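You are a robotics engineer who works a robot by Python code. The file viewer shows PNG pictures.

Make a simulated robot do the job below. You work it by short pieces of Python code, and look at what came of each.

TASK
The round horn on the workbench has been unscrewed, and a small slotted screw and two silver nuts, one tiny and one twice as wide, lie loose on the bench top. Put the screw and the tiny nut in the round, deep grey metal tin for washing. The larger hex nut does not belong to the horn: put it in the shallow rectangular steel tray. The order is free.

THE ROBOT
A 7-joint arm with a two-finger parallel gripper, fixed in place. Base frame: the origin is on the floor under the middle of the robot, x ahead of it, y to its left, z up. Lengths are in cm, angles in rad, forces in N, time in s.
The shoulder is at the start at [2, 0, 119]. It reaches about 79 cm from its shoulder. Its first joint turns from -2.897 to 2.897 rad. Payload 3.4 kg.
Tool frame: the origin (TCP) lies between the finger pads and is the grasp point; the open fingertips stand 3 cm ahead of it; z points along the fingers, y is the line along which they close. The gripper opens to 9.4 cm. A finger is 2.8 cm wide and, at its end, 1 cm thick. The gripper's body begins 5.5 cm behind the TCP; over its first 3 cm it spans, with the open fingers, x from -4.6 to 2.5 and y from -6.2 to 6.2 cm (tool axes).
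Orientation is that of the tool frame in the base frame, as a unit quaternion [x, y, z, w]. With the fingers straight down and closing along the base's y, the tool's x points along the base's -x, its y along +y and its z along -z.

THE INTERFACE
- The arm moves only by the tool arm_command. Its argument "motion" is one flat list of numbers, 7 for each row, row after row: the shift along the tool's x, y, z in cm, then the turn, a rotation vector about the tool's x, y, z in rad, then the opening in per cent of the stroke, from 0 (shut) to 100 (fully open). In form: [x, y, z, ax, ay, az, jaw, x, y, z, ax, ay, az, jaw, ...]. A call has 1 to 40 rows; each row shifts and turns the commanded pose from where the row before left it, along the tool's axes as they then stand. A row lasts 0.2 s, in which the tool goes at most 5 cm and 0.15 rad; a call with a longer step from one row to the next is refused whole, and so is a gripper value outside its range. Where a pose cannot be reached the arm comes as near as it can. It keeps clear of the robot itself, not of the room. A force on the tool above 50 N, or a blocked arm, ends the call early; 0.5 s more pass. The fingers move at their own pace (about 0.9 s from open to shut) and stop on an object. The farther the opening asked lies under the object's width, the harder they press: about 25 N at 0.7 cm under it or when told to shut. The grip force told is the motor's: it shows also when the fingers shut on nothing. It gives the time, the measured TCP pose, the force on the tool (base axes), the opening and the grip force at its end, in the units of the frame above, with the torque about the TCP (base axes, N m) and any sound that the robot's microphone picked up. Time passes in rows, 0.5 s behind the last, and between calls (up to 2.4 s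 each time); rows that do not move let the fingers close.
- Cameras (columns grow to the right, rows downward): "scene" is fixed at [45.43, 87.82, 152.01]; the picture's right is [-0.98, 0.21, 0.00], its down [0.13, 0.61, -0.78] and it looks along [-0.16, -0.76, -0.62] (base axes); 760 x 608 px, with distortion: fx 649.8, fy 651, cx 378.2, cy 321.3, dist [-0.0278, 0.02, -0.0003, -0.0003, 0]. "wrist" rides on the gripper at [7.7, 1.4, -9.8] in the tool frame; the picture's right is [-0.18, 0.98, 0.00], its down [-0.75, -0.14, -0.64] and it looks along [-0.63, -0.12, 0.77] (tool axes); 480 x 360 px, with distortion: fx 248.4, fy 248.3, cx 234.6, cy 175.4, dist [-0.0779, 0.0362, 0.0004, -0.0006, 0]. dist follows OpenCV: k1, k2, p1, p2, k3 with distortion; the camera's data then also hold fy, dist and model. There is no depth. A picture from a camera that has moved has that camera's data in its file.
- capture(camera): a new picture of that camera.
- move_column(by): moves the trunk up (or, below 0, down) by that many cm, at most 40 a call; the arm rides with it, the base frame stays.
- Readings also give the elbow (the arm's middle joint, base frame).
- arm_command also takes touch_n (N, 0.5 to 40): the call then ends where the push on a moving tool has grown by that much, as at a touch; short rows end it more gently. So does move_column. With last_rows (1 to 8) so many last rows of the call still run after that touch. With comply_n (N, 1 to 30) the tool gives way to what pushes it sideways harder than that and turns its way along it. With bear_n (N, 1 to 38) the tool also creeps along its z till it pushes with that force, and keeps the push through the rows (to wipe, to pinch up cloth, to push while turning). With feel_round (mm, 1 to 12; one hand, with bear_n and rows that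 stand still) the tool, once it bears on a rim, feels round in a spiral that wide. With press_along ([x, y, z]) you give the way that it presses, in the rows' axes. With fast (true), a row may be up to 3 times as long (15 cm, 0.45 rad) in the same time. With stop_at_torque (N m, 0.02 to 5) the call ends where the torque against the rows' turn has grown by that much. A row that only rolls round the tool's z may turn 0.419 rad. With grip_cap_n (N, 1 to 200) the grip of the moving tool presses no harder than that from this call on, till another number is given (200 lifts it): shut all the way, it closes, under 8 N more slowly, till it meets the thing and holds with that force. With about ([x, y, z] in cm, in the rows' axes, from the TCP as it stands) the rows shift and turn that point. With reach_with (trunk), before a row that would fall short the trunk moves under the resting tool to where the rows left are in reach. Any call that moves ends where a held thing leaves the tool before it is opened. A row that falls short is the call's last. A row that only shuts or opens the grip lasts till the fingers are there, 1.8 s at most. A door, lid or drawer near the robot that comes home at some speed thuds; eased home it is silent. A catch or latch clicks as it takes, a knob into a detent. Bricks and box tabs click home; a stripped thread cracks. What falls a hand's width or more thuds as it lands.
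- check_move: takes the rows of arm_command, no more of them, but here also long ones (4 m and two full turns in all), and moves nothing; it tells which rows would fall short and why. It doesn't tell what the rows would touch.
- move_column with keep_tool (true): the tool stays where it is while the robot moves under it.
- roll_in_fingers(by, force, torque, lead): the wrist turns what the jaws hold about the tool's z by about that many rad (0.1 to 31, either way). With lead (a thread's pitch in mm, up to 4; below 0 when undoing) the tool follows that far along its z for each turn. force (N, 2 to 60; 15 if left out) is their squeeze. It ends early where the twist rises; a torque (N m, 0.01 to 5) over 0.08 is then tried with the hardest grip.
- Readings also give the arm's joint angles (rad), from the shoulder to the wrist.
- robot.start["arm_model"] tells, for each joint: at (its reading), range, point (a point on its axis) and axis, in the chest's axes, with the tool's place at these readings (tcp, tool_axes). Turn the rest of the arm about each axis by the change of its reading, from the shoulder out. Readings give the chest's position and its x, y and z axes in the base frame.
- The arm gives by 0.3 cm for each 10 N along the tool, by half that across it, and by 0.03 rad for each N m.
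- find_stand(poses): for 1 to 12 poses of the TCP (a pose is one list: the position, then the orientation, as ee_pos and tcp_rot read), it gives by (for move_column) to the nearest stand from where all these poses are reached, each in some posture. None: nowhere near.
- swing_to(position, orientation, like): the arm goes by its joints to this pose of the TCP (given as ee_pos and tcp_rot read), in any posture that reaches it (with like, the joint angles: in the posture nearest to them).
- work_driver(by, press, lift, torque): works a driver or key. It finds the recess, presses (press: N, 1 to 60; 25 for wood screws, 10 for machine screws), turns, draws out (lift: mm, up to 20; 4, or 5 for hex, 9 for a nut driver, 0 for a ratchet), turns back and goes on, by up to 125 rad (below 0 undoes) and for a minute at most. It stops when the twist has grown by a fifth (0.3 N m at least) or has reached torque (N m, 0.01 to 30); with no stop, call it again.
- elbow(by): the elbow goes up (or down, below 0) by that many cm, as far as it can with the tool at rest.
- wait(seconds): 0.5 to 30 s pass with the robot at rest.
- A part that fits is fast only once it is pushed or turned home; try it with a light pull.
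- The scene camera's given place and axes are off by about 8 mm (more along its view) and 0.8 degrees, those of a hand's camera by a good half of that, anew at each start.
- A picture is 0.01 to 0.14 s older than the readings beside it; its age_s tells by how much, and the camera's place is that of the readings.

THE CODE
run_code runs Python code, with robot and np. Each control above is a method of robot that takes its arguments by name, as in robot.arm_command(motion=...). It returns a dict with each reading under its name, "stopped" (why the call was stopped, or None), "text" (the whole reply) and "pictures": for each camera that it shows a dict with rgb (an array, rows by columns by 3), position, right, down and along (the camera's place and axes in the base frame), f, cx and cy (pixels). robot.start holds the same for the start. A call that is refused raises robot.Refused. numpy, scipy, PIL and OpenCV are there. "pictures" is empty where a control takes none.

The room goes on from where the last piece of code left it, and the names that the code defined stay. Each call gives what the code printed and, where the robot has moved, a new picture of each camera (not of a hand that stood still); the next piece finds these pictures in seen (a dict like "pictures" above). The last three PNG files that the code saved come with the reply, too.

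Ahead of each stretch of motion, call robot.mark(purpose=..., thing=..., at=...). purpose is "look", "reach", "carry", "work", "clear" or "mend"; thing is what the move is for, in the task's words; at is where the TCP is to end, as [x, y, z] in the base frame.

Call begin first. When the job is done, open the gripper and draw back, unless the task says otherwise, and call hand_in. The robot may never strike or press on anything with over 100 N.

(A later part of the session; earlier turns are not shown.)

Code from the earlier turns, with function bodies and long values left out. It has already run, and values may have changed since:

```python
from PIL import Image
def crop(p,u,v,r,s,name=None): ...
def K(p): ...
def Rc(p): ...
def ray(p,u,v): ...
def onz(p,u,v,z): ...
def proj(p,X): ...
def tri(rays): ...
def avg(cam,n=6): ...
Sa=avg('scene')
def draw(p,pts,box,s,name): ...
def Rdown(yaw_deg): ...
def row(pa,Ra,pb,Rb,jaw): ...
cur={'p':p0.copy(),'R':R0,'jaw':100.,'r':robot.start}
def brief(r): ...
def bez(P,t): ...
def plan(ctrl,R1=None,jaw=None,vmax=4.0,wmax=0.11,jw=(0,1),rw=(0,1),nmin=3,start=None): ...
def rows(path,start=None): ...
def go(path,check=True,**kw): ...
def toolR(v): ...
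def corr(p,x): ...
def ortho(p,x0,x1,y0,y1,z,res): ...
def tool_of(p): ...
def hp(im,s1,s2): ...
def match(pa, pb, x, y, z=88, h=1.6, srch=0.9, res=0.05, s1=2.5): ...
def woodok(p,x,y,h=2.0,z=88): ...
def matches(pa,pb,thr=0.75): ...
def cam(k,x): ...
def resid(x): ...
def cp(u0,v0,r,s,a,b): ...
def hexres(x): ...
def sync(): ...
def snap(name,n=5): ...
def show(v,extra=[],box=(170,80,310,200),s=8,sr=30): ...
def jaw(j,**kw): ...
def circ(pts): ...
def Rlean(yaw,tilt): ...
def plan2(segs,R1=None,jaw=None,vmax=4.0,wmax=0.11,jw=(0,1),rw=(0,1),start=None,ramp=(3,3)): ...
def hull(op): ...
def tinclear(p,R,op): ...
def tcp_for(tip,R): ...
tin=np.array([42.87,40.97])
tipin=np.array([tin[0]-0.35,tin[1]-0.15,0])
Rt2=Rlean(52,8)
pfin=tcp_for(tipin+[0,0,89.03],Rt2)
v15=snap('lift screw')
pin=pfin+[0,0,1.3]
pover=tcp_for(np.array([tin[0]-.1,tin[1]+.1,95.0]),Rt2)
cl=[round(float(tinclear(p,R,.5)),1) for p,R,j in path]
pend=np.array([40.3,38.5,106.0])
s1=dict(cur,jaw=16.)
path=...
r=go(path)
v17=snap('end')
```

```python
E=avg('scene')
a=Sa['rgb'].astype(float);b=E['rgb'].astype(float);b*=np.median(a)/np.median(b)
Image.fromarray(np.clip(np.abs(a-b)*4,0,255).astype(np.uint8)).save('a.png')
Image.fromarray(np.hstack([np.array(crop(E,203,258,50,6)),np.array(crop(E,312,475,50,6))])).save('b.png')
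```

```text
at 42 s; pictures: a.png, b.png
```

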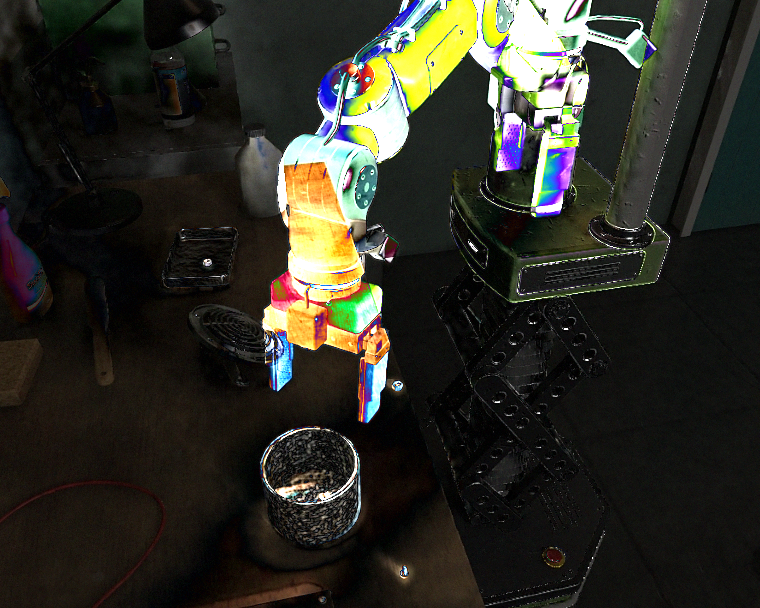

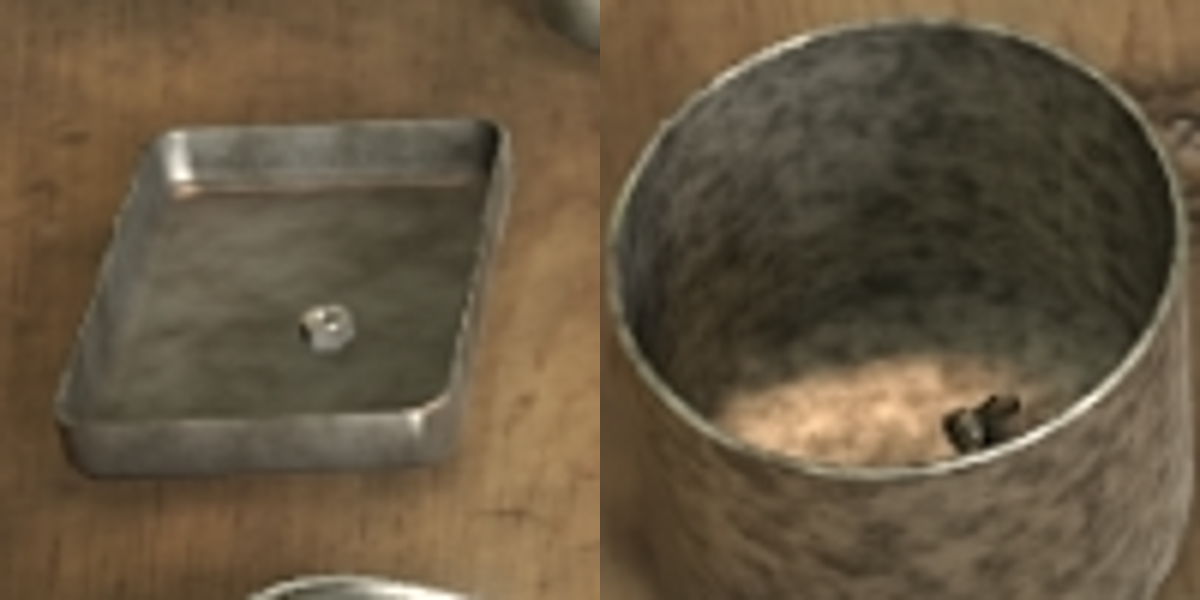

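Request:
hand_in()

```text
Handed in.
```

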